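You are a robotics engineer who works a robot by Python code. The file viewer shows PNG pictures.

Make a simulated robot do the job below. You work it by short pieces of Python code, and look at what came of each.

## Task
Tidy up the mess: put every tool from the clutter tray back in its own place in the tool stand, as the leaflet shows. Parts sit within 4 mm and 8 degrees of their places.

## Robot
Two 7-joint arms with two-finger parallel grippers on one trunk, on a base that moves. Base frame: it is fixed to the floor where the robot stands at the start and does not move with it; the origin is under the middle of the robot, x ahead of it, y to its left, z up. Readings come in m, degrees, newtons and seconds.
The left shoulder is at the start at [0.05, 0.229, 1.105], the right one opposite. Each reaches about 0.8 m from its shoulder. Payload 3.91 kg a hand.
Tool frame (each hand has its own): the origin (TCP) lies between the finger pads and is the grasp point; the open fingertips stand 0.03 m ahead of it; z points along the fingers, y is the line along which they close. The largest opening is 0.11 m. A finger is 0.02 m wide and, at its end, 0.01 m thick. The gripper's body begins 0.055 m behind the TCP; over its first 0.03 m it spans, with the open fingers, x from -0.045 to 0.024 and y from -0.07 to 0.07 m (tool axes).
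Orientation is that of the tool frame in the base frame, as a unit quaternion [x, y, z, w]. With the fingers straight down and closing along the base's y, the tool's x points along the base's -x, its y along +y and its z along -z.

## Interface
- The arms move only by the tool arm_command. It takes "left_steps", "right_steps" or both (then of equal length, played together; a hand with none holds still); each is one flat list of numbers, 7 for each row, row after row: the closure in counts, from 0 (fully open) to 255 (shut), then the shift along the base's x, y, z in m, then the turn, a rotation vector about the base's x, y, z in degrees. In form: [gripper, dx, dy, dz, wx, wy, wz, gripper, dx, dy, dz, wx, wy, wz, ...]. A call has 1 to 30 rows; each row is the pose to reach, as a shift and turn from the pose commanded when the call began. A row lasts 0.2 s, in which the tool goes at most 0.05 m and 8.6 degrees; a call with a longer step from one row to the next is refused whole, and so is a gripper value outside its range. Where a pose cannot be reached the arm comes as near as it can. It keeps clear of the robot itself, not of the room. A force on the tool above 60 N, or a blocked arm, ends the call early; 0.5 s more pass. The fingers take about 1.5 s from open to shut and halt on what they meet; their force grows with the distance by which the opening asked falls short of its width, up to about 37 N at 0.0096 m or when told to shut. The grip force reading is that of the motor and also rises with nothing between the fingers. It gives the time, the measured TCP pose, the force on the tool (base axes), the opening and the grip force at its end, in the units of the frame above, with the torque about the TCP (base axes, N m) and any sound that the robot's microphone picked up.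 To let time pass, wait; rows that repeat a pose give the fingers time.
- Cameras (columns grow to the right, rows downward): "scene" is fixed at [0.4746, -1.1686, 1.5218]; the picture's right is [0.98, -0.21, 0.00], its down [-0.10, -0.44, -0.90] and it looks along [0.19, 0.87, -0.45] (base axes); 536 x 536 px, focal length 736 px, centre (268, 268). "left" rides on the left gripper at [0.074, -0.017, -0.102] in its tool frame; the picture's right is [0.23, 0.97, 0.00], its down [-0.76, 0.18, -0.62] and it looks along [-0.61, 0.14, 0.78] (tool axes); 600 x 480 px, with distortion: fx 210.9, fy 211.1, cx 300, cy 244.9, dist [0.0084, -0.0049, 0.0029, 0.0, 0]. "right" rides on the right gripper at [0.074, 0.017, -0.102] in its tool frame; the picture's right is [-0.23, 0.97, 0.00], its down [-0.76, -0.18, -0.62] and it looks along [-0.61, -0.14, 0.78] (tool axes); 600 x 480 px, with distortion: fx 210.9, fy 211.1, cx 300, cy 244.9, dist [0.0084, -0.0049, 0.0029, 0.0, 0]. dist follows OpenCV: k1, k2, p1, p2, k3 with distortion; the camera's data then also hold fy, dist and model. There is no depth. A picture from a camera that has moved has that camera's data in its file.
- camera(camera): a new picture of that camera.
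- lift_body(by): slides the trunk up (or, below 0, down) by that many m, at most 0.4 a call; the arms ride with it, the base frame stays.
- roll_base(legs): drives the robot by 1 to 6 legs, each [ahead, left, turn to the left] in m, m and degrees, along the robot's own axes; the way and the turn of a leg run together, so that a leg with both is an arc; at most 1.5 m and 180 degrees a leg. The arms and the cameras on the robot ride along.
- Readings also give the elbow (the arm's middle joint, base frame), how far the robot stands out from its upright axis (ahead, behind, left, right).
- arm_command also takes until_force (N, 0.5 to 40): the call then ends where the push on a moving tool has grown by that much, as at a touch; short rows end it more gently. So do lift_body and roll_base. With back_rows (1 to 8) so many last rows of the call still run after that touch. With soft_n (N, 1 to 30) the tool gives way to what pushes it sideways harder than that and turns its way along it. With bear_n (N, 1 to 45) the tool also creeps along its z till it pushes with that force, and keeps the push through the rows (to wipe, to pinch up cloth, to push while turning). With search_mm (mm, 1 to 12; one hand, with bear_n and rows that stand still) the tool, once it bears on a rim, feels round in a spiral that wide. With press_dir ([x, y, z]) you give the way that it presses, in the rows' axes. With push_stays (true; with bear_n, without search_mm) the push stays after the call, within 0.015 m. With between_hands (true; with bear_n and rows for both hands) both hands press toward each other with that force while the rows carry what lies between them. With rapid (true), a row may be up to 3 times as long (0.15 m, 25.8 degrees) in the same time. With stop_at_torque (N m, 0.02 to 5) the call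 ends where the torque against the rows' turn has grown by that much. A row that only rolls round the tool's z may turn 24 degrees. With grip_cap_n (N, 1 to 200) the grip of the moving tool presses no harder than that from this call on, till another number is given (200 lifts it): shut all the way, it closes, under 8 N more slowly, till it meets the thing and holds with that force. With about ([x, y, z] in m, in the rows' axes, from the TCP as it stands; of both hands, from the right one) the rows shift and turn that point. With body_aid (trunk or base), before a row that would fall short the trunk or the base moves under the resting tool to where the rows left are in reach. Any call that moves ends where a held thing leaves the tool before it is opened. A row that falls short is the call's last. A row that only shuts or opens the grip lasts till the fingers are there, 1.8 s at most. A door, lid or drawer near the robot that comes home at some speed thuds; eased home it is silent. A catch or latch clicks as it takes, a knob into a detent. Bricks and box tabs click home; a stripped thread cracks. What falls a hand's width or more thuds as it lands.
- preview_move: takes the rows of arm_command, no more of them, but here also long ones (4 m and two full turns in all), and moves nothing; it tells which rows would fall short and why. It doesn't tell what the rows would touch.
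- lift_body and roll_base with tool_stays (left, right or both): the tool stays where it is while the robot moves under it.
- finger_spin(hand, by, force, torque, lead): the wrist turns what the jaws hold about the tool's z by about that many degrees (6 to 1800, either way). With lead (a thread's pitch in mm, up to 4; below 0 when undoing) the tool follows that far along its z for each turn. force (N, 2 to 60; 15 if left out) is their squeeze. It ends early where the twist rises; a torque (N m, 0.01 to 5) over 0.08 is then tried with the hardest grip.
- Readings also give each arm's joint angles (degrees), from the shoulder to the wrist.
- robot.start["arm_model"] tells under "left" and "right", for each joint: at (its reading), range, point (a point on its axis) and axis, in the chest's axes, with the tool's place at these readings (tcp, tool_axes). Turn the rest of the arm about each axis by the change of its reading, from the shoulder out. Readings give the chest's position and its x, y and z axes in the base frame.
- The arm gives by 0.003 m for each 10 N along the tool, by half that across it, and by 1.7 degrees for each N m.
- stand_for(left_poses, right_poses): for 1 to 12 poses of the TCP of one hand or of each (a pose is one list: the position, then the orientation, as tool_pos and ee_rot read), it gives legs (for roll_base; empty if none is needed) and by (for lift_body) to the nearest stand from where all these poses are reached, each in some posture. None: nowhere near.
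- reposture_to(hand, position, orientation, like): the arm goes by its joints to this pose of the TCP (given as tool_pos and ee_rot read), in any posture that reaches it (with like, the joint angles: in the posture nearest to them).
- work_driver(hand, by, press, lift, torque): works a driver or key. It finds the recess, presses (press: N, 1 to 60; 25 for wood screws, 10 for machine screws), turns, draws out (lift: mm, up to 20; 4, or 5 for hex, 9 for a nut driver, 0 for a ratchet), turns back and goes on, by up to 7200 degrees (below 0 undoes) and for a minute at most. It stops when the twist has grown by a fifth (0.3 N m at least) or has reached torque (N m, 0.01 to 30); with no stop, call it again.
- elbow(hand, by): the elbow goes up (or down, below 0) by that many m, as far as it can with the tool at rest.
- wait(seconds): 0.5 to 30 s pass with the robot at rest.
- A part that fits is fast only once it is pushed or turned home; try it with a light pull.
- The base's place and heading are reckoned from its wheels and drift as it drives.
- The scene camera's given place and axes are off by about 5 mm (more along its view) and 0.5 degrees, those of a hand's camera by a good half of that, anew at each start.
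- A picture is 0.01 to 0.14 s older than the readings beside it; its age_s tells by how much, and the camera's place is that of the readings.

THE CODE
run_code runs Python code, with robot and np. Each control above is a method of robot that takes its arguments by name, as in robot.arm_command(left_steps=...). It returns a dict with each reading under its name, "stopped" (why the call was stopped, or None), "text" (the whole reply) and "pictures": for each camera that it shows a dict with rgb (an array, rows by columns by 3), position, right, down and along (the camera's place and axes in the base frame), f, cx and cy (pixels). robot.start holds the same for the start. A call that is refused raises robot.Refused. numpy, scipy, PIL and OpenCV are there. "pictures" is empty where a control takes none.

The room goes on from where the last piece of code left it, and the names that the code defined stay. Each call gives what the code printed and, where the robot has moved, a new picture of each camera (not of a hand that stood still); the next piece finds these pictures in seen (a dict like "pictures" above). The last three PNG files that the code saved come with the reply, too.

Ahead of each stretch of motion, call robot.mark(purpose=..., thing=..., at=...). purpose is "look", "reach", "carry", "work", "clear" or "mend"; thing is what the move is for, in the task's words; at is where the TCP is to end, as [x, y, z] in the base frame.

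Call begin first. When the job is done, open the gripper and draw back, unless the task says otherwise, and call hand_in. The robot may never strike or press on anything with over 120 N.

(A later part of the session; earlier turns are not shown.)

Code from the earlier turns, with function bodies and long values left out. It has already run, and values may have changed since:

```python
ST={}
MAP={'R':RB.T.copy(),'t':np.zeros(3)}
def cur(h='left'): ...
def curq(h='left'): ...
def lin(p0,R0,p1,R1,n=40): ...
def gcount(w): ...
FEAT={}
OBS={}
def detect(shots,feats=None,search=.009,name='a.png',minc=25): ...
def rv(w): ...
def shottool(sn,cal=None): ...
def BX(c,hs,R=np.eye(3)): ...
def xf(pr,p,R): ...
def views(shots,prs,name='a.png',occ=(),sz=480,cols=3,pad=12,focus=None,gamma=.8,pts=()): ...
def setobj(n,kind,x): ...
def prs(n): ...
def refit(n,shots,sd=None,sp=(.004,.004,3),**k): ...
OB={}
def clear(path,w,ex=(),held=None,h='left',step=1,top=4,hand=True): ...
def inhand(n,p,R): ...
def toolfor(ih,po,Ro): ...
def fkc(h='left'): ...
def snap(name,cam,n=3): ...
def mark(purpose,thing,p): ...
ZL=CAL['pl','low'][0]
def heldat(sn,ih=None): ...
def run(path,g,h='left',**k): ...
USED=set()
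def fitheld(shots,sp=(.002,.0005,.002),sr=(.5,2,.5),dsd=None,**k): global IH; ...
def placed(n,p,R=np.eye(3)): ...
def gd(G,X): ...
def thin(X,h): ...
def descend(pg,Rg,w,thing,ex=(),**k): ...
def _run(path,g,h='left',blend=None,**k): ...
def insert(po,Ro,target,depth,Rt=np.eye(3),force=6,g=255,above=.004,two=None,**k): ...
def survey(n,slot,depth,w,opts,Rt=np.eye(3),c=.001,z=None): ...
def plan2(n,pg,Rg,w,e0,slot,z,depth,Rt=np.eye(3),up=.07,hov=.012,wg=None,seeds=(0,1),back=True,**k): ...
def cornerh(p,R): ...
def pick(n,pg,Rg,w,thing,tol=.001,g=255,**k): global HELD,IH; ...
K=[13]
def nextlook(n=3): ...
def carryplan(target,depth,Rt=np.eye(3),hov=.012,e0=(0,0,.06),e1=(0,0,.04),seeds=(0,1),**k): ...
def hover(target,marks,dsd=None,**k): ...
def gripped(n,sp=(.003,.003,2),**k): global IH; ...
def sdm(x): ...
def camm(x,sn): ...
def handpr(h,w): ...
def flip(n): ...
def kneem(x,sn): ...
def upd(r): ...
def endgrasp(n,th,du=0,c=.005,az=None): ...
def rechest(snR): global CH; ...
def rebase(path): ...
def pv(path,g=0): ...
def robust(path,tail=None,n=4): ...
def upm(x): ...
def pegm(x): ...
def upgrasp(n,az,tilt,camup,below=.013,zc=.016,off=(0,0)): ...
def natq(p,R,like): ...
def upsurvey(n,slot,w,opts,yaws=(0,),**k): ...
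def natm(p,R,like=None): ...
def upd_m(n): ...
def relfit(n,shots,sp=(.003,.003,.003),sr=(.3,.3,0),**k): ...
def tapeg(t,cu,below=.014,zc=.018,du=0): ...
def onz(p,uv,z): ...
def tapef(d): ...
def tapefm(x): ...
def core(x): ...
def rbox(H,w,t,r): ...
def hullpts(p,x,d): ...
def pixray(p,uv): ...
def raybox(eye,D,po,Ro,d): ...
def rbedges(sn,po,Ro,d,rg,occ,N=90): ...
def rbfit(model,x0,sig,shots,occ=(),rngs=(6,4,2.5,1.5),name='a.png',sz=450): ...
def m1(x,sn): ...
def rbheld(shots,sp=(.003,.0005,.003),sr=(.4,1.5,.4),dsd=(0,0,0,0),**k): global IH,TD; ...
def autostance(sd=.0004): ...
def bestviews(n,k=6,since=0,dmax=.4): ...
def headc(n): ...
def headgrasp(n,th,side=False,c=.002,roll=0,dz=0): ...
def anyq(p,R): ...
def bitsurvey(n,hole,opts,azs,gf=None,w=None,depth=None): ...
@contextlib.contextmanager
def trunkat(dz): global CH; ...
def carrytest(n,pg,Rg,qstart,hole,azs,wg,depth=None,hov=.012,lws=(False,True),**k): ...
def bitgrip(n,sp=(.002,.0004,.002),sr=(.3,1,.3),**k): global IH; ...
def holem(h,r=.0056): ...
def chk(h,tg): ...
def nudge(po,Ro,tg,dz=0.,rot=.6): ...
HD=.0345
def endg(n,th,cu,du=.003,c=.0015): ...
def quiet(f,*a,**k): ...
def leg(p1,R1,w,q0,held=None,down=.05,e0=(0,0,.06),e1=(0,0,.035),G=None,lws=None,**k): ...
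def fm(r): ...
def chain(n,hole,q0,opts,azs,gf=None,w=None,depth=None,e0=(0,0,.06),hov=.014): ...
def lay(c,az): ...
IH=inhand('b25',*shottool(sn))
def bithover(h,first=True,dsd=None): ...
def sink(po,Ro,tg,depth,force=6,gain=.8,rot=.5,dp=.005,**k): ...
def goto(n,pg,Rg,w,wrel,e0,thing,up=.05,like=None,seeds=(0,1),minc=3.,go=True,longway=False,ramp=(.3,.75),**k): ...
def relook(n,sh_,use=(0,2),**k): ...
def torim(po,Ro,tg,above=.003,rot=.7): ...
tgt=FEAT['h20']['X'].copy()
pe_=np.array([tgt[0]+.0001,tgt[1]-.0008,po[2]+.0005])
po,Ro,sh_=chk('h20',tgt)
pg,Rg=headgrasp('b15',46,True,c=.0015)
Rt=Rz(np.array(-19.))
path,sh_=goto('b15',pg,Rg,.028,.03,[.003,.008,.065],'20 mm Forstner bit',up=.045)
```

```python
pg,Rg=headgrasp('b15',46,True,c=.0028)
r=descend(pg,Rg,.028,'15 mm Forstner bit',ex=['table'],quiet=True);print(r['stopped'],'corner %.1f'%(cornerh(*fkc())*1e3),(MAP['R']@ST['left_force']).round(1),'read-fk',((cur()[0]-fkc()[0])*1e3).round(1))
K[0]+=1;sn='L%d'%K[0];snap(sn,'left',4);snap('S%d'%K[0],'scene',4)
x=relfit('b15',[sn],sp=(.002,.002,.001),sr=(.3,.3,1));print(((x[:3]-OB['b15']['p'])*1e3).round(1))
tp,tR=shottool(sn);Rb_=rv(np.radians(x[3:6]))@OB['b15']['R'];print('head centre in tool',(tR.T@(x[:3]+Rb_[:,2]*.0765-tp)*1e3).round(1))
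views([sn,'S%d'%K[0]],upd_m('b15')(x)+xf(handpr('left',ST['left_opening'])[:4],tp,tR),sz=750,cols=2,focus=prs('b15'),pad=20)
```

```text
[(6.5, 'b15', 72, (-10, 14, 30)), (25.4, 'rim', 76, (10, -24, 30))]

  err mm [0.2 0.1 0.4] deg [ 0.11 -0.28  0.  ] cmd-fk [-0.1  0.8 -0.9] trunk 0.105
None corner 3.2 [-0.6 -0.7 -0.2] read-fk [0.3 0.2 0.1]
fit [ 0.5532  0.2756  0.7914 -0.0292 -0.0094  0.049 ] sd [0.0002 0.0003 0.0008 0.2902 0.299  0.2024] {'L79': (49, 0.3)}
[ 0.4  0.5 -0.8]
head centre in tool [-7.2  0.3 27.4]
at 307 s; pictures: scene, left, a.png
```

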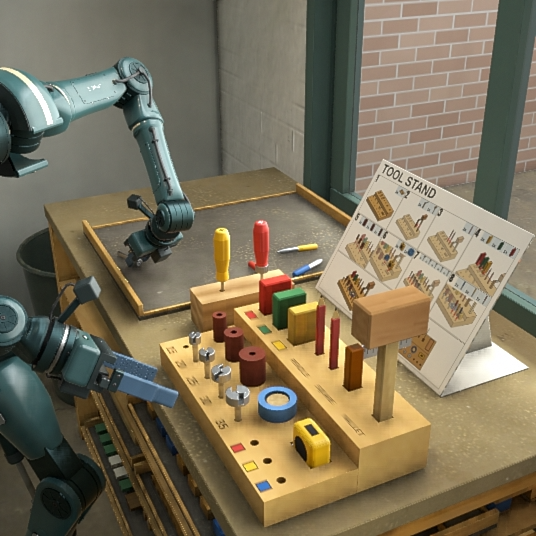

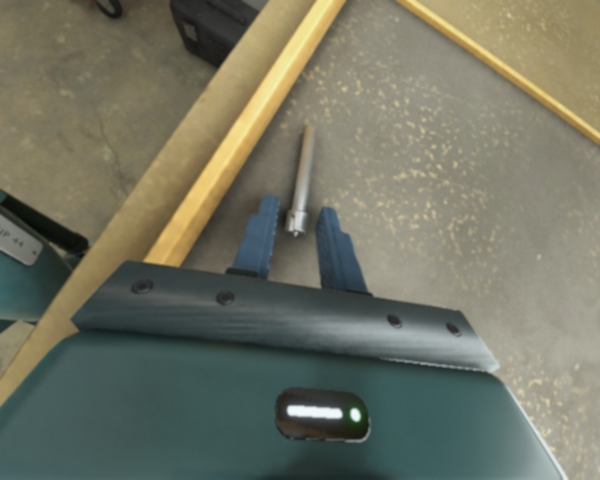

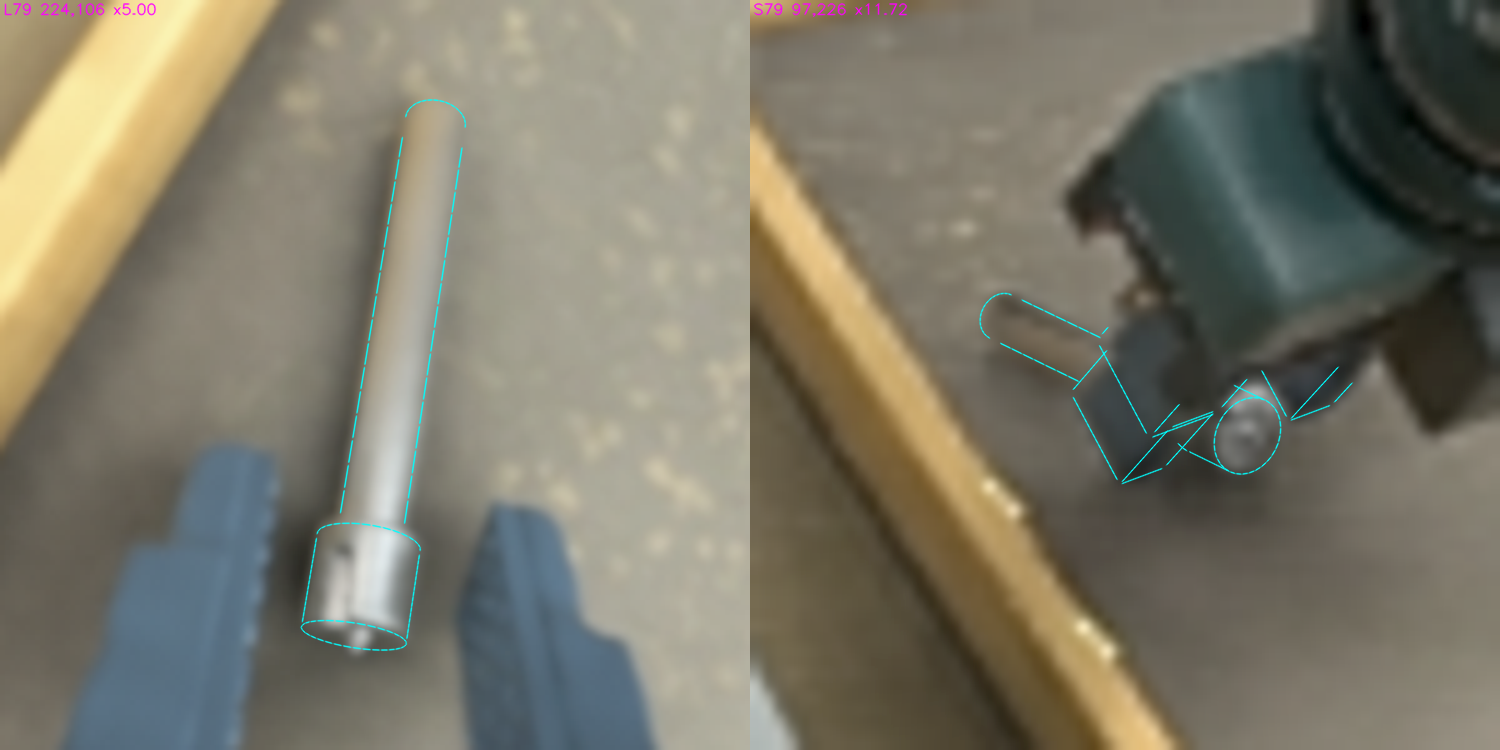

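```python
OB['b15']['p']=x[:3]+[0,0,.0004];OB['b15']['R']=Rb_
p,R=fkc();r=run(lin(p,R,p+[0,0,-.0022],R,5),gcount(.028),gend=255,blend=0,n=1);HELD='b15';print('corner %.1f'%(cornerh(*fkc())*1e3))
sn=bitgrip('b15',sp=(.0012,.0004,.0012),sr=(.3,.3,.3));print('head centre',((IH[0]+IH[1][:,2]*.0765)*1e3).round(1))
tgt=FEAT['h15']['X'].copy()
path,ok=carryplan(tgt,HD,Rt=Rt,hov=.012,e0=(.003,0,.06),e1=(0,0,.04));print(ok,path[0][::10].round(3).tolist())
```

```text
t 308.1  | p [0.5812 0.1891 0.8175] F [-0.1  0.2  0.5] T [0.01 0.01 0.01] open 0.0133 gf 36.9 q [  59.   96. -112.  117.   74.  -87.   12.] elb [0.6  0.26 1.18]
  err mm [-0.  -0.9 -0.3] deg [-0.17 -0.07  0.05] cmd-fk [-0.1  1.6 -0.6] trunk 0.105
corner 0.6
read-fk [-0.1  1.1  1.3] ih [0.0466 0.     0.083 ]
shift [-1.2  0.   0.7] turn [-0.2 -0.   0.1] d [69.5  4.7 14.   7.5] | end [0.5531 0.2752 0.7904] axis [ 0.309 -0.95   0.041] yaw 18.0
head centre [-5.7  0.  26.6]
cost 20.0 rows 16 endq [  69.   82. -102.  126.   76.  -25.  -11.] margin [ 86.  45.  35.  12.  61.  15. 155.] mid clear 35 arm 30 ikerr 0.7 zmax 0.98
cost 19.9 rows 16 endq [  71.   82. -103.  126.   76.  -25.  -11.] margin [ 85.  44.  35.  12.  61.  18. 155.] mid clear 38 arm 30 ikerr 0.7 zmax 0.99
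[(19.6, 'stand', 117, (45, 5, 84)), (24.6, 'rim', 0, (45, -4, 84)), (33.7, 'b20', 117, (26, 0, 70)), (36.4, 'sd', 90, (24, 60, -55))]
every row is in reach
True [[0.581, 0.188, 0.816], [0.584, 0.173, 0.857], [0.587, 0.137, 0.872], [0.588, 0.096, 0.884], [0.587, 0.061, 0.909], [0.585, 0.028, 0.942], [0.584, -0.009, 0.97], [0.585, -0.055, 0.983], [0.584, -0.103, 0.986], [0.579, -0.144, 0.982], [0.566, -0.173, 0.974], [0.553, -0.189, 0.957]]
at 308 s; pictures: scene, left, a.png
```

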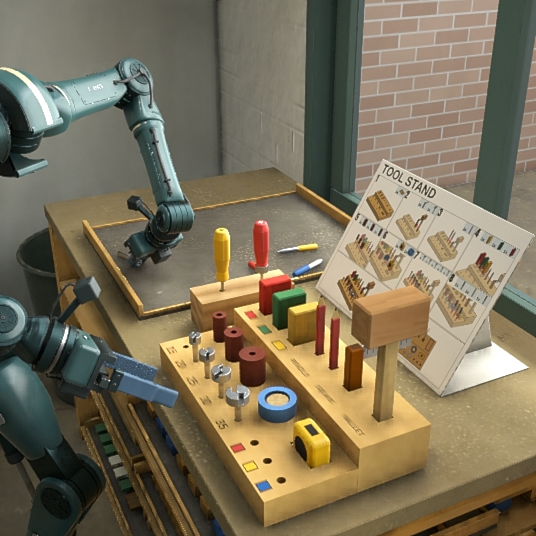

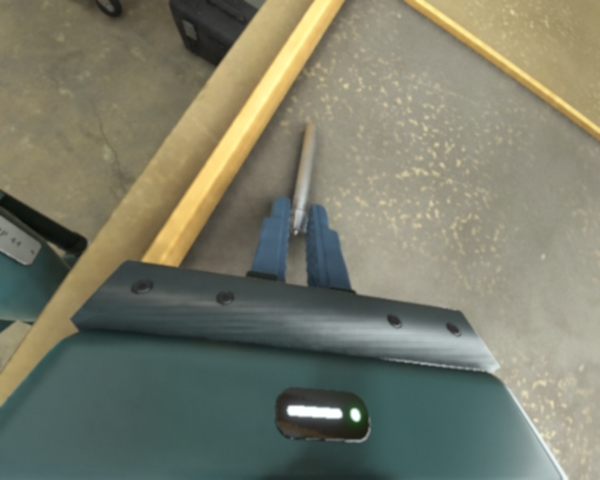

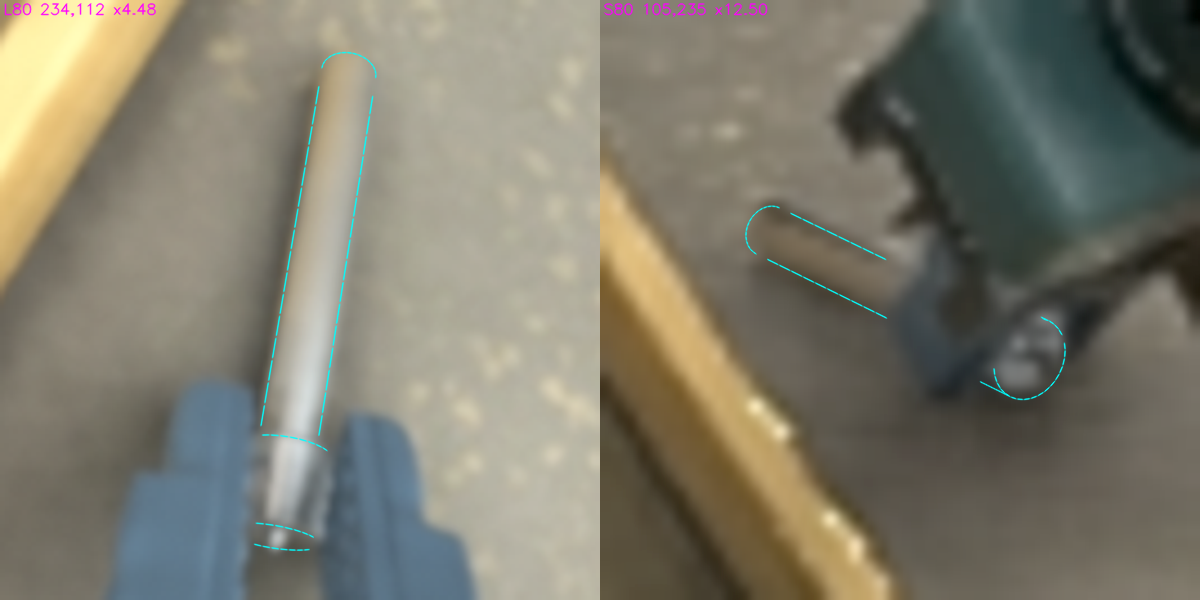

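```python
mark('carry','15 mm Forstner bit',path[0][-1]-[0,0,.012+HD])
r=run(path,255,dp=.04);assert not r['stopped']
OB['b15']['d'][0]=.069
po,Ro,sh_=bithover('h15')
views(sh_,heldat(sh_[0])+holem('h15'),sz=450,focus=[BX(tgt+[0,0,.007],[.008,.008,.012])],pad=4,name='b.png')
```

```text
t 311.8  | p [ 0.5445 -0.1944  0.9283] F [-0.6 -0.3 -0.5] T [ 0.02 -0.03 -0.03] open 0.0133 gf 37.2 q [ 71.  85. -95. 130.  81. -32. -12.] elb [0.63 0.21 1.16]
  err mm [-1.7 -1.6 -0.2] deg [ 0.05 -0.57 -0.55] cmd-fk [1.7 1.6 0.2] trunk 0.105
  R81 5 marks, rms 0.09 corr [ 0.1  0.1 -0.   0.1 -0.2  0.6]
  L81 1 marks, rms 0.07 corr [-0.2  0.7 -0.7  0.5  0.1 -0.1]
shift [ 1.4  0.1 -1.6] turn [-0.  -0.6  0. ] d [69.   4.7 14.   7.5] | end [ 0.5398 -0.2139  0.8354] axis [-0.006  0.009  1.   ] yaw -19.5
off [-0.6  0.6 11.4]
at 312 s; pictures: scene, left, a.png, b.png
```

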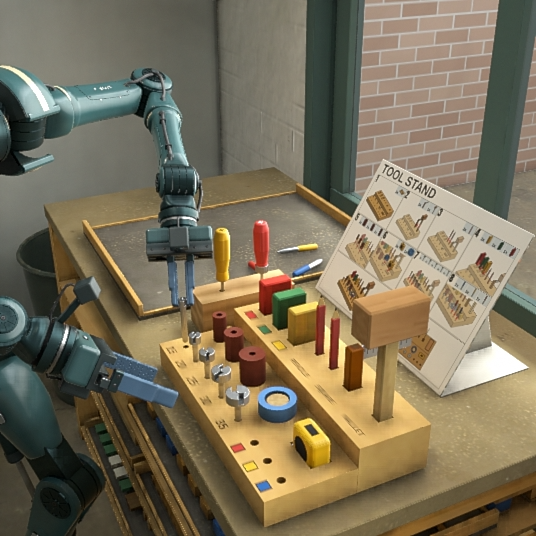

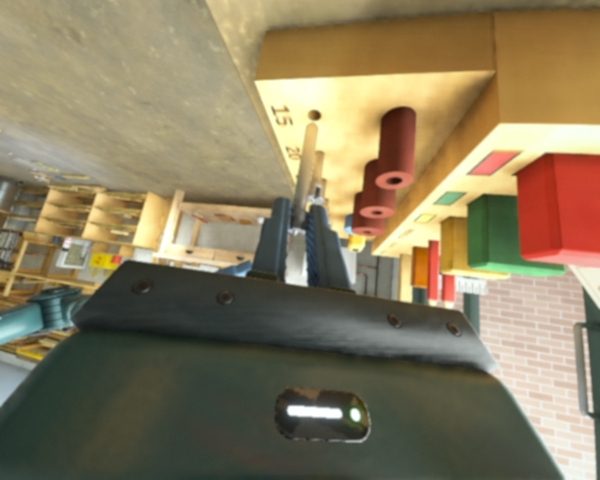

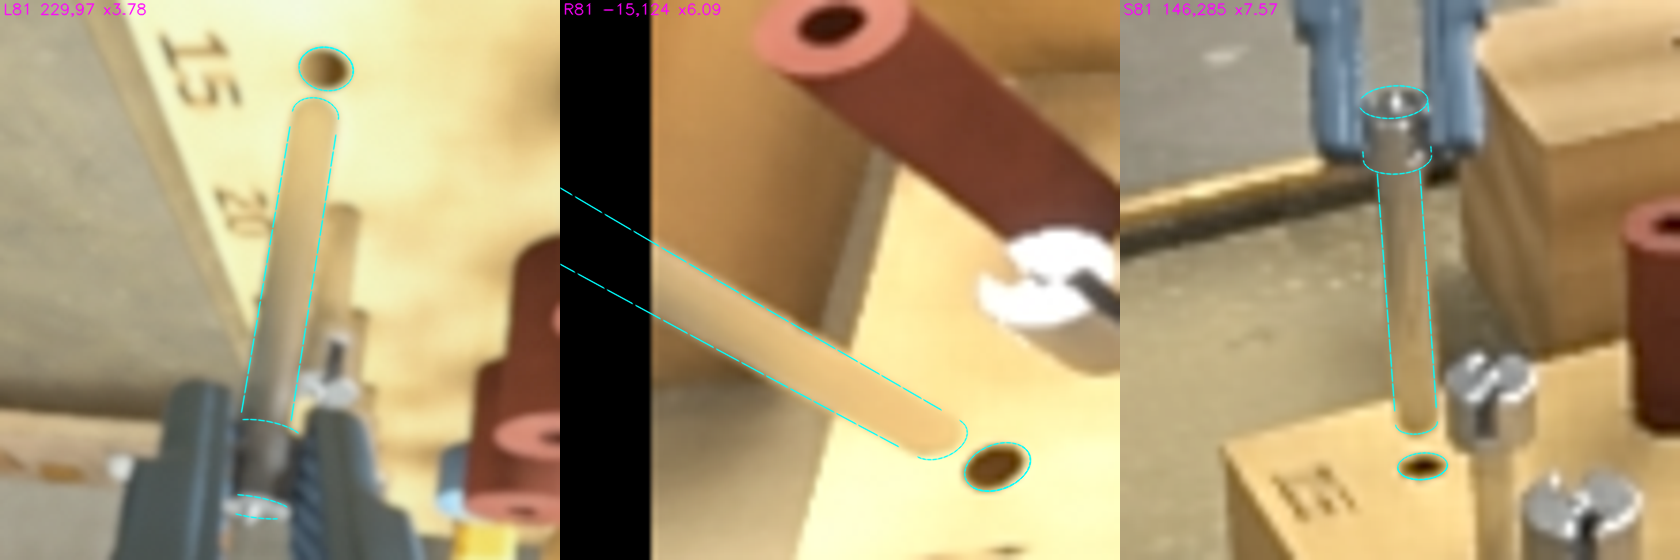

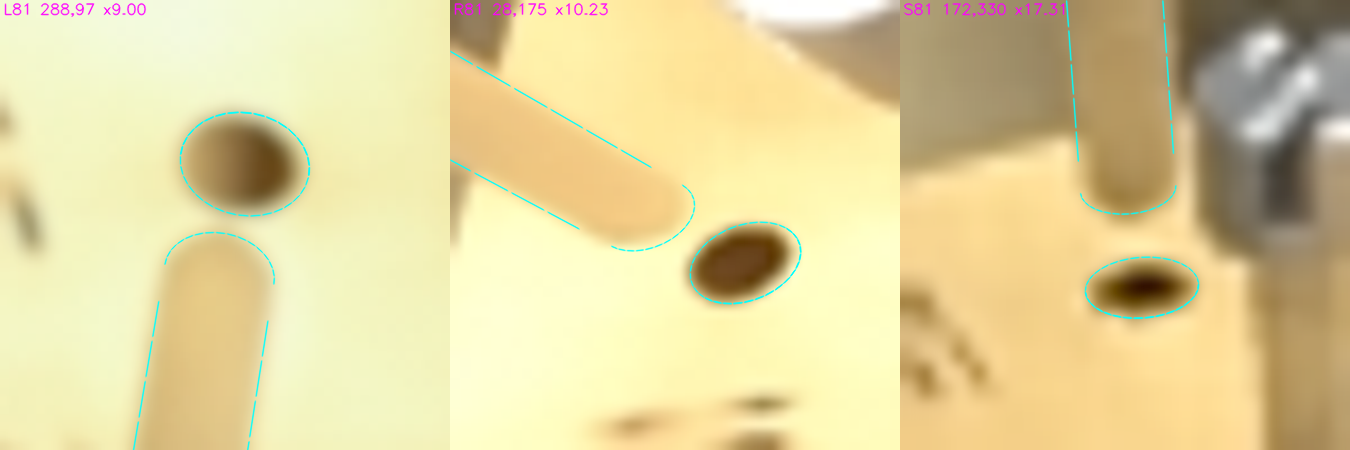

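```python
torim(po,Ro,tgt,above=.0025,rot=.6)
po,Ro,sh_=bithover('h15',first=True)
views(sh_,heldat(sh_[0])+holem('h15'),sz=450,focus=[BX(tgt+[0,0,.003],[.008,.008,.005])],pad=4,name='b.png')
```

```text
err mm [ 1.9 -0.1  1.3] deg [-0.23 -0.29  0.  ] cmd-fk [-0.3  1.7 -1.2] trunk 0.105
  R82 5 marks, rms 0.10 corr [-0.2  0.3 -0.4  0.6  0.7  0.6]
Traceback (most recent call last):
  File "code215", line 2, in <module>
    po,Ro,sh_=bithover('h15',first=True)
              ~~~~~~~~^^^^^^^^^^^^^^^^^^
  File "code195", line 3, in bithover
    if first: register(sh_[0],heldat(sh_[0]),sp=.0007,sr=.002)
              ~~~~~~~~^^^^^^^^^^^^^^^^^^^^^^^^^^^^^^^^^^^^^^^^
  File "code53", line 16, in register
    detect([sn],ns,search=.004,name=None)
    ~~~~~~^^^^^^^^^^^^^^^^^^^^^^^^^^^^^^^
  File "code27", line 62, in detect
    b=blob(p,f['X'],f['r'],f['kind'],search)
                    ~^^^^^
KeyError: 'r'
at 313 s; pictures: scene, left
```

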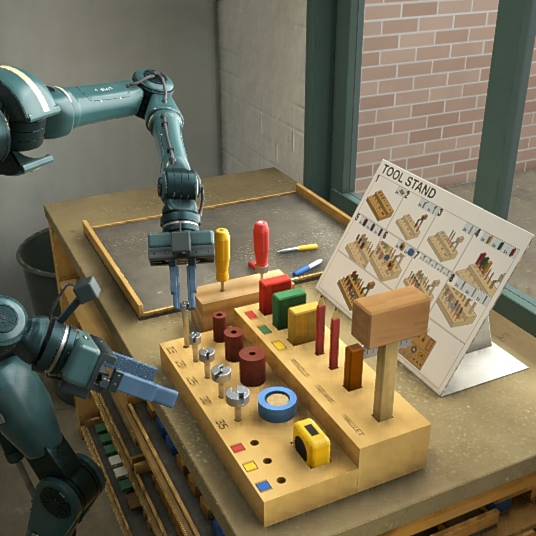

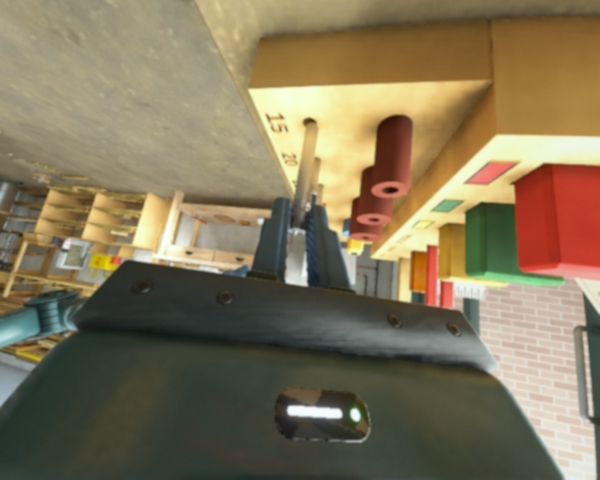

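```python
for k_ in [k_ for k_ in OBS if k_[0]=='L82']: OBS.pop(k_)
_det=detect
def detect(shots,feats=None,**k):
    if feats is not None and len(feats)==0: return
    return _det(shots,feats,**k)
sh_=['L82','R82','S82']
po,Ro=fitheld(sh_,sp=(.0012,.0008,.0012),sr=(.5,.7,.5),rngs=(2.5,2,1.5));print('off',((po-tgt)*1e3).round(1))
views(sh_,heldat(sh_[0])+holem('h15'),sz=560,focus=[BX(tgt+[0,0,.003],[.008,.008,.005])],pad=4,name='b.png')
```

```text
shift [ 0.5 -0.2 -0.4] turn [ 0.1 -0.2 -0.1] d [69.   4.7 14.   7.5] | end [ 0.5428 -0.2154  0.8285] axis [-0.004  0.011  1.   ] yaw -19.5
off [ 2.4 -0.9  4.6]
at 313 s; pictures: b.png
```

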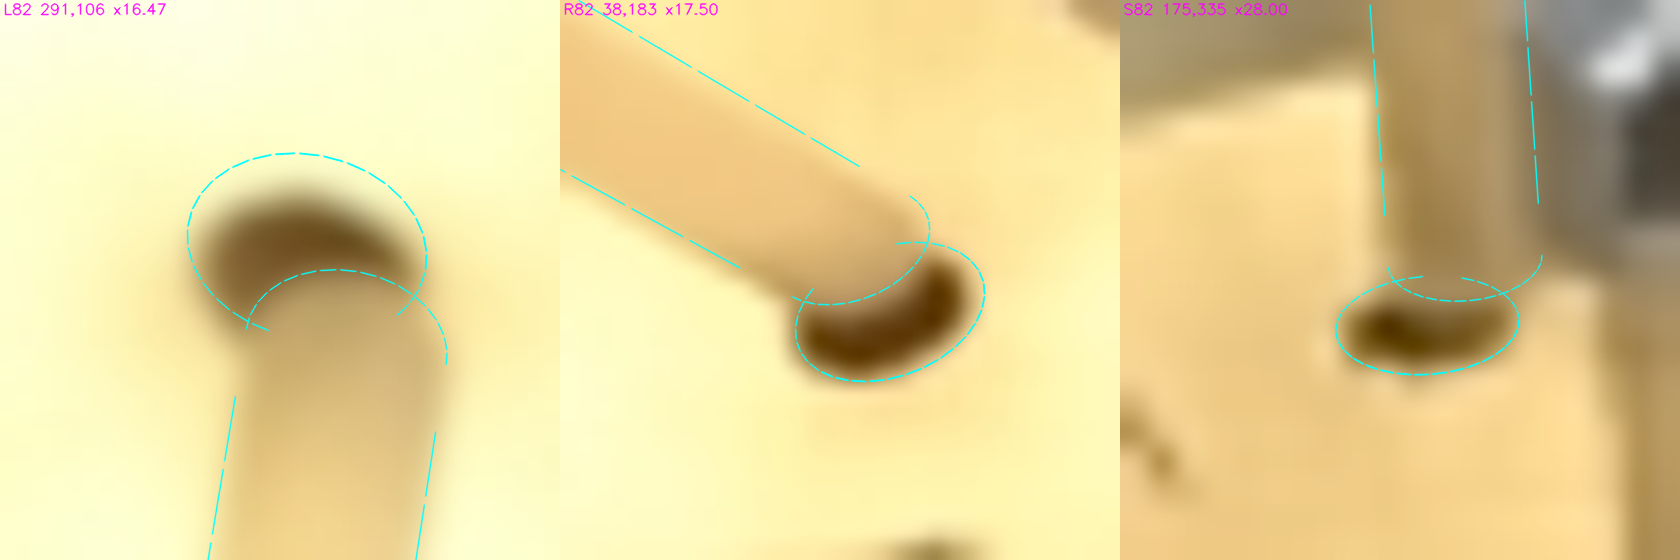

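```python
p0,R0=fkc();run(lin(p0,R0,p0+[-.0022,.0007,-.0022],R0,5),255,blend=0,n=1,quiet=True)
po,Ro,sh_=bithover('h15',first=False)
views(sh_,heldat(sh_[0])+holem('h15'),sz=560,focus=[BX(tgt+[0,0,.003],[.008,.008,.005])],pad=4,name='b.png')
```

```text
err mm [-0.5 -0.1  0.1] deg [-0.04  0.01 -0.06] cmd-fk [ 0.2  1.8 -1.2] trunk 0.105
  R83 5 marks, rms 0.07 corr [-0.2  0.3 -0.3  0.7  0.7  0.4]
shift [-0.4  0.1  1.3] turn [ 0.   0.9 -0. ] d [69.   4.7 14.   7.5] | end [ 0.5402 -0.2148  0.8256] axis [-0.009 -0.004  1.   ] yaw -19.6
off [-0.2 -0.3  1.6]
at 313 s; pictures: scene, a.png, b.png
```

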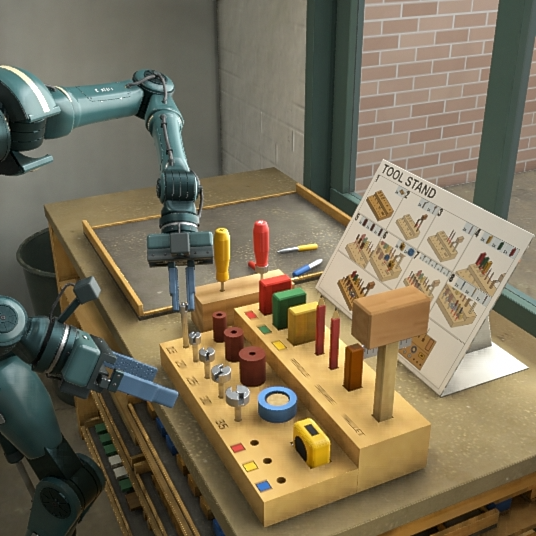

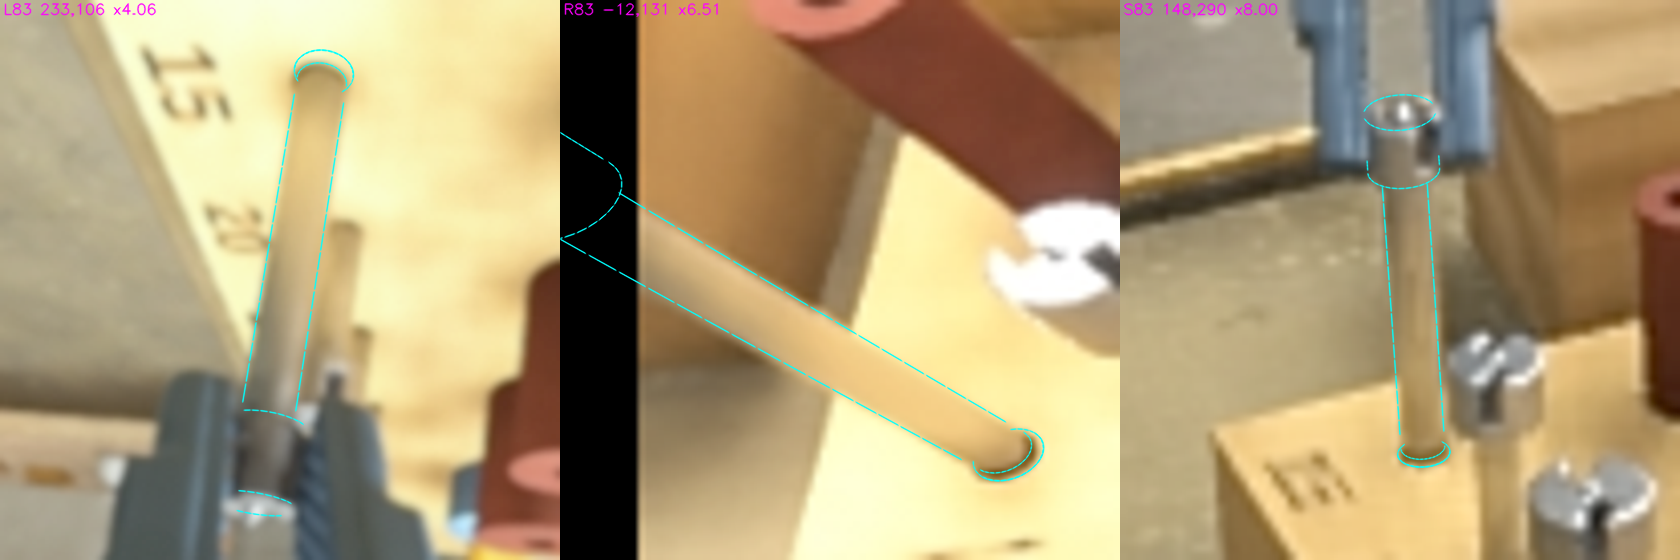

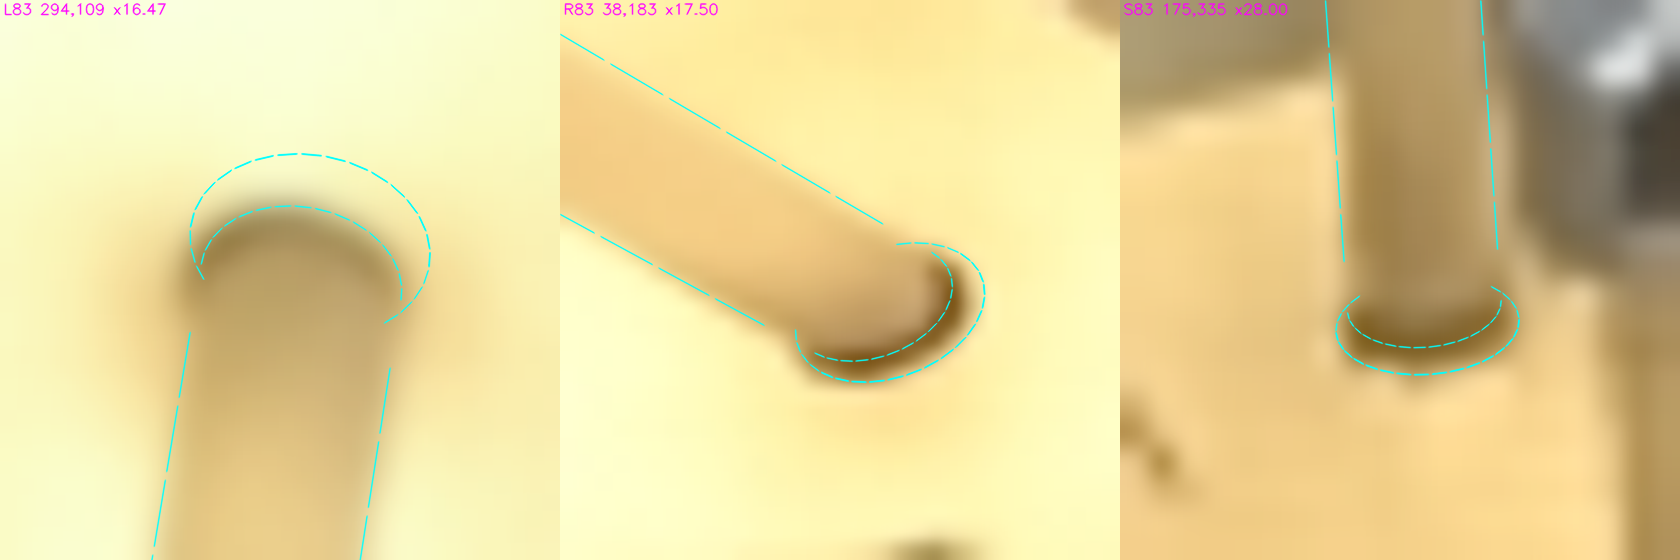

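```python
e=sink(po+[0,0,.0005],Ro,tgt,HD+.0003,force=7,rot=0,gain=.3)
po,Ro,sh_=chk('h15',tgt)
```

```text
t 315.8 STOP: stopped in row 9 (left hand): the force on the tool changed by as much as was asked; the c | p [ 0.5454 -0.1961  0.886 ] F [-0.   0.4  1.1] T [ 0.01 -0.01  0.04] open 0.0133 gf 37.1 q [ 66.  82. -98. 126.  74. -26. -10.] elb [0.64 0.19 1.15]
  end rel. to rim [  0.3  -0.7 -31.6] F [-0.   0.4  1.1]
  R84 5 marks, rms 0.11 corr [-0.2  0.1 -0.2  0.2  0.6  0.3]
shift [-0.4 -0.2  0.2] turn [ 0.   1.3 -0. ] d [69.   4.7 14.   7.5] | end [ 0.5409 -0.2138  0.7919] axis [-0.015 -0.025  1.   ] yaw -19.5
[  0.5   0.7 -32.1]
at 316 s; pictures: scene, left, a.png
```

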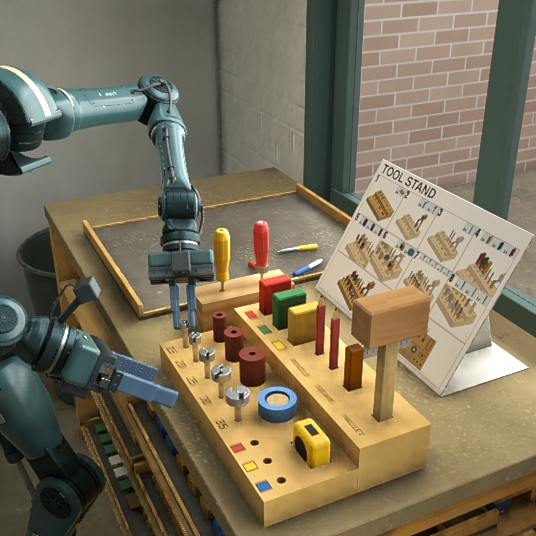

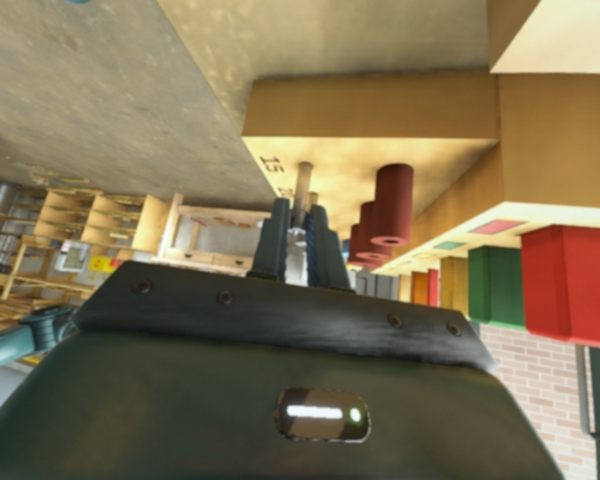

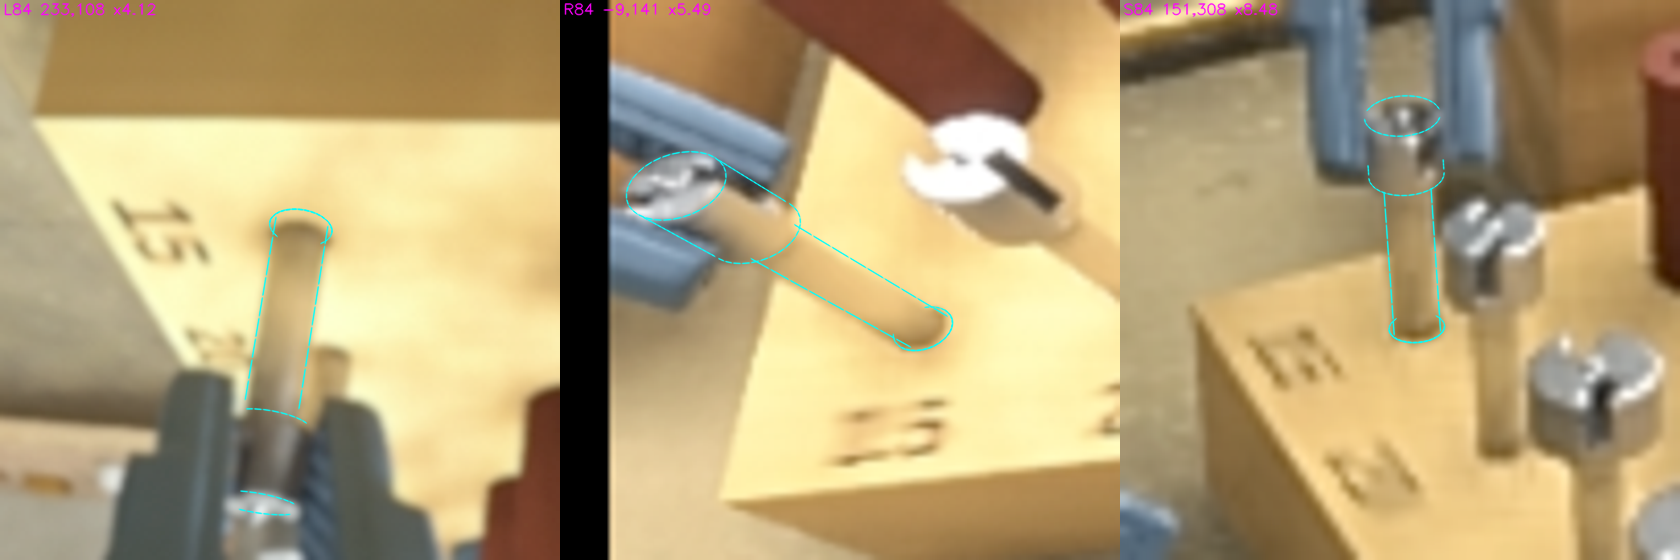

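```python
placed('b15',[*tgt[:2],ZL-.0335]);OB['b15']['d'][2]=.017;USED.add('h15');HELD=None
VY=['L73','L74','L53','L52','L19','L45']
refit('pyellow',VY,sd=[.003,.001,.003,.001,.003],rngs=(4,3,2,1.5));views(VY,prs('pyellow'),sz=500,name='a.png');d=OB['pyellow']['d']
setobj('pblue','punch',[.955,.0345,-156,*d]);VB=['L52','L53','L64','L48','S84','L32'];refit('pblue',VB,sd=0,sp=(.003,.003,2));views(VB,prs('pblue'),sz=500,name='b.png')
setobj('pred','punch',[*OB['pred']['x'][:3],*d]);VR=['L64','L65','L49','L31','L74','L19'];refit('pred',VR,sd=0,sp=(.003,.003,2));views(VR,prs('pred'),sz=500,name='c.png')
```

```text
fit [ 0.8795  0.1155 -8.2408  0.0944  0.0056  0.0454  0.0071  0.0176] sd [0.0001 0.0001 0.0654 0.0002 0.     0.0002 0.     0.0002] {'L73': (95, 0.77), 'L74': (106, 0.39), 'L53': (82, 0.68), 'L52': (38, 0.35), 'L19': (104, 0.38), 'L45': (40, 0.41)}
fit [   0.9551    0.0355 -155.6948    0.0944    0.0056    0.0454    0.0071    0.0176] sd [0.0001 0.0001 0.2322 0.     0.     0.     0.     0.    ] {'L52': (50, 0.42), 'L53': (41, 0.4), 'L64': (76, 0.33), 'L48': (66, 0.4), 'S84': (93, 0.4), 'L32': (0, 0)}
fit [  0.8166  -0.0067 100.3146   0.0944   0.0056   0.0454   0.0071   0.0176] sd [0.0003 0.0001 0.2044 0.     0.     0.     0.     0.    ] {'L64': (50, 0.36), 'L65': (27, 0.46), 'L49': (26, 0.38), 'L31': (25, 0.75), 'L74': (8, 0.38), 'L19': (4, 0.6)}
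at 316 s; pictures: a.png, b.png, c.png
```

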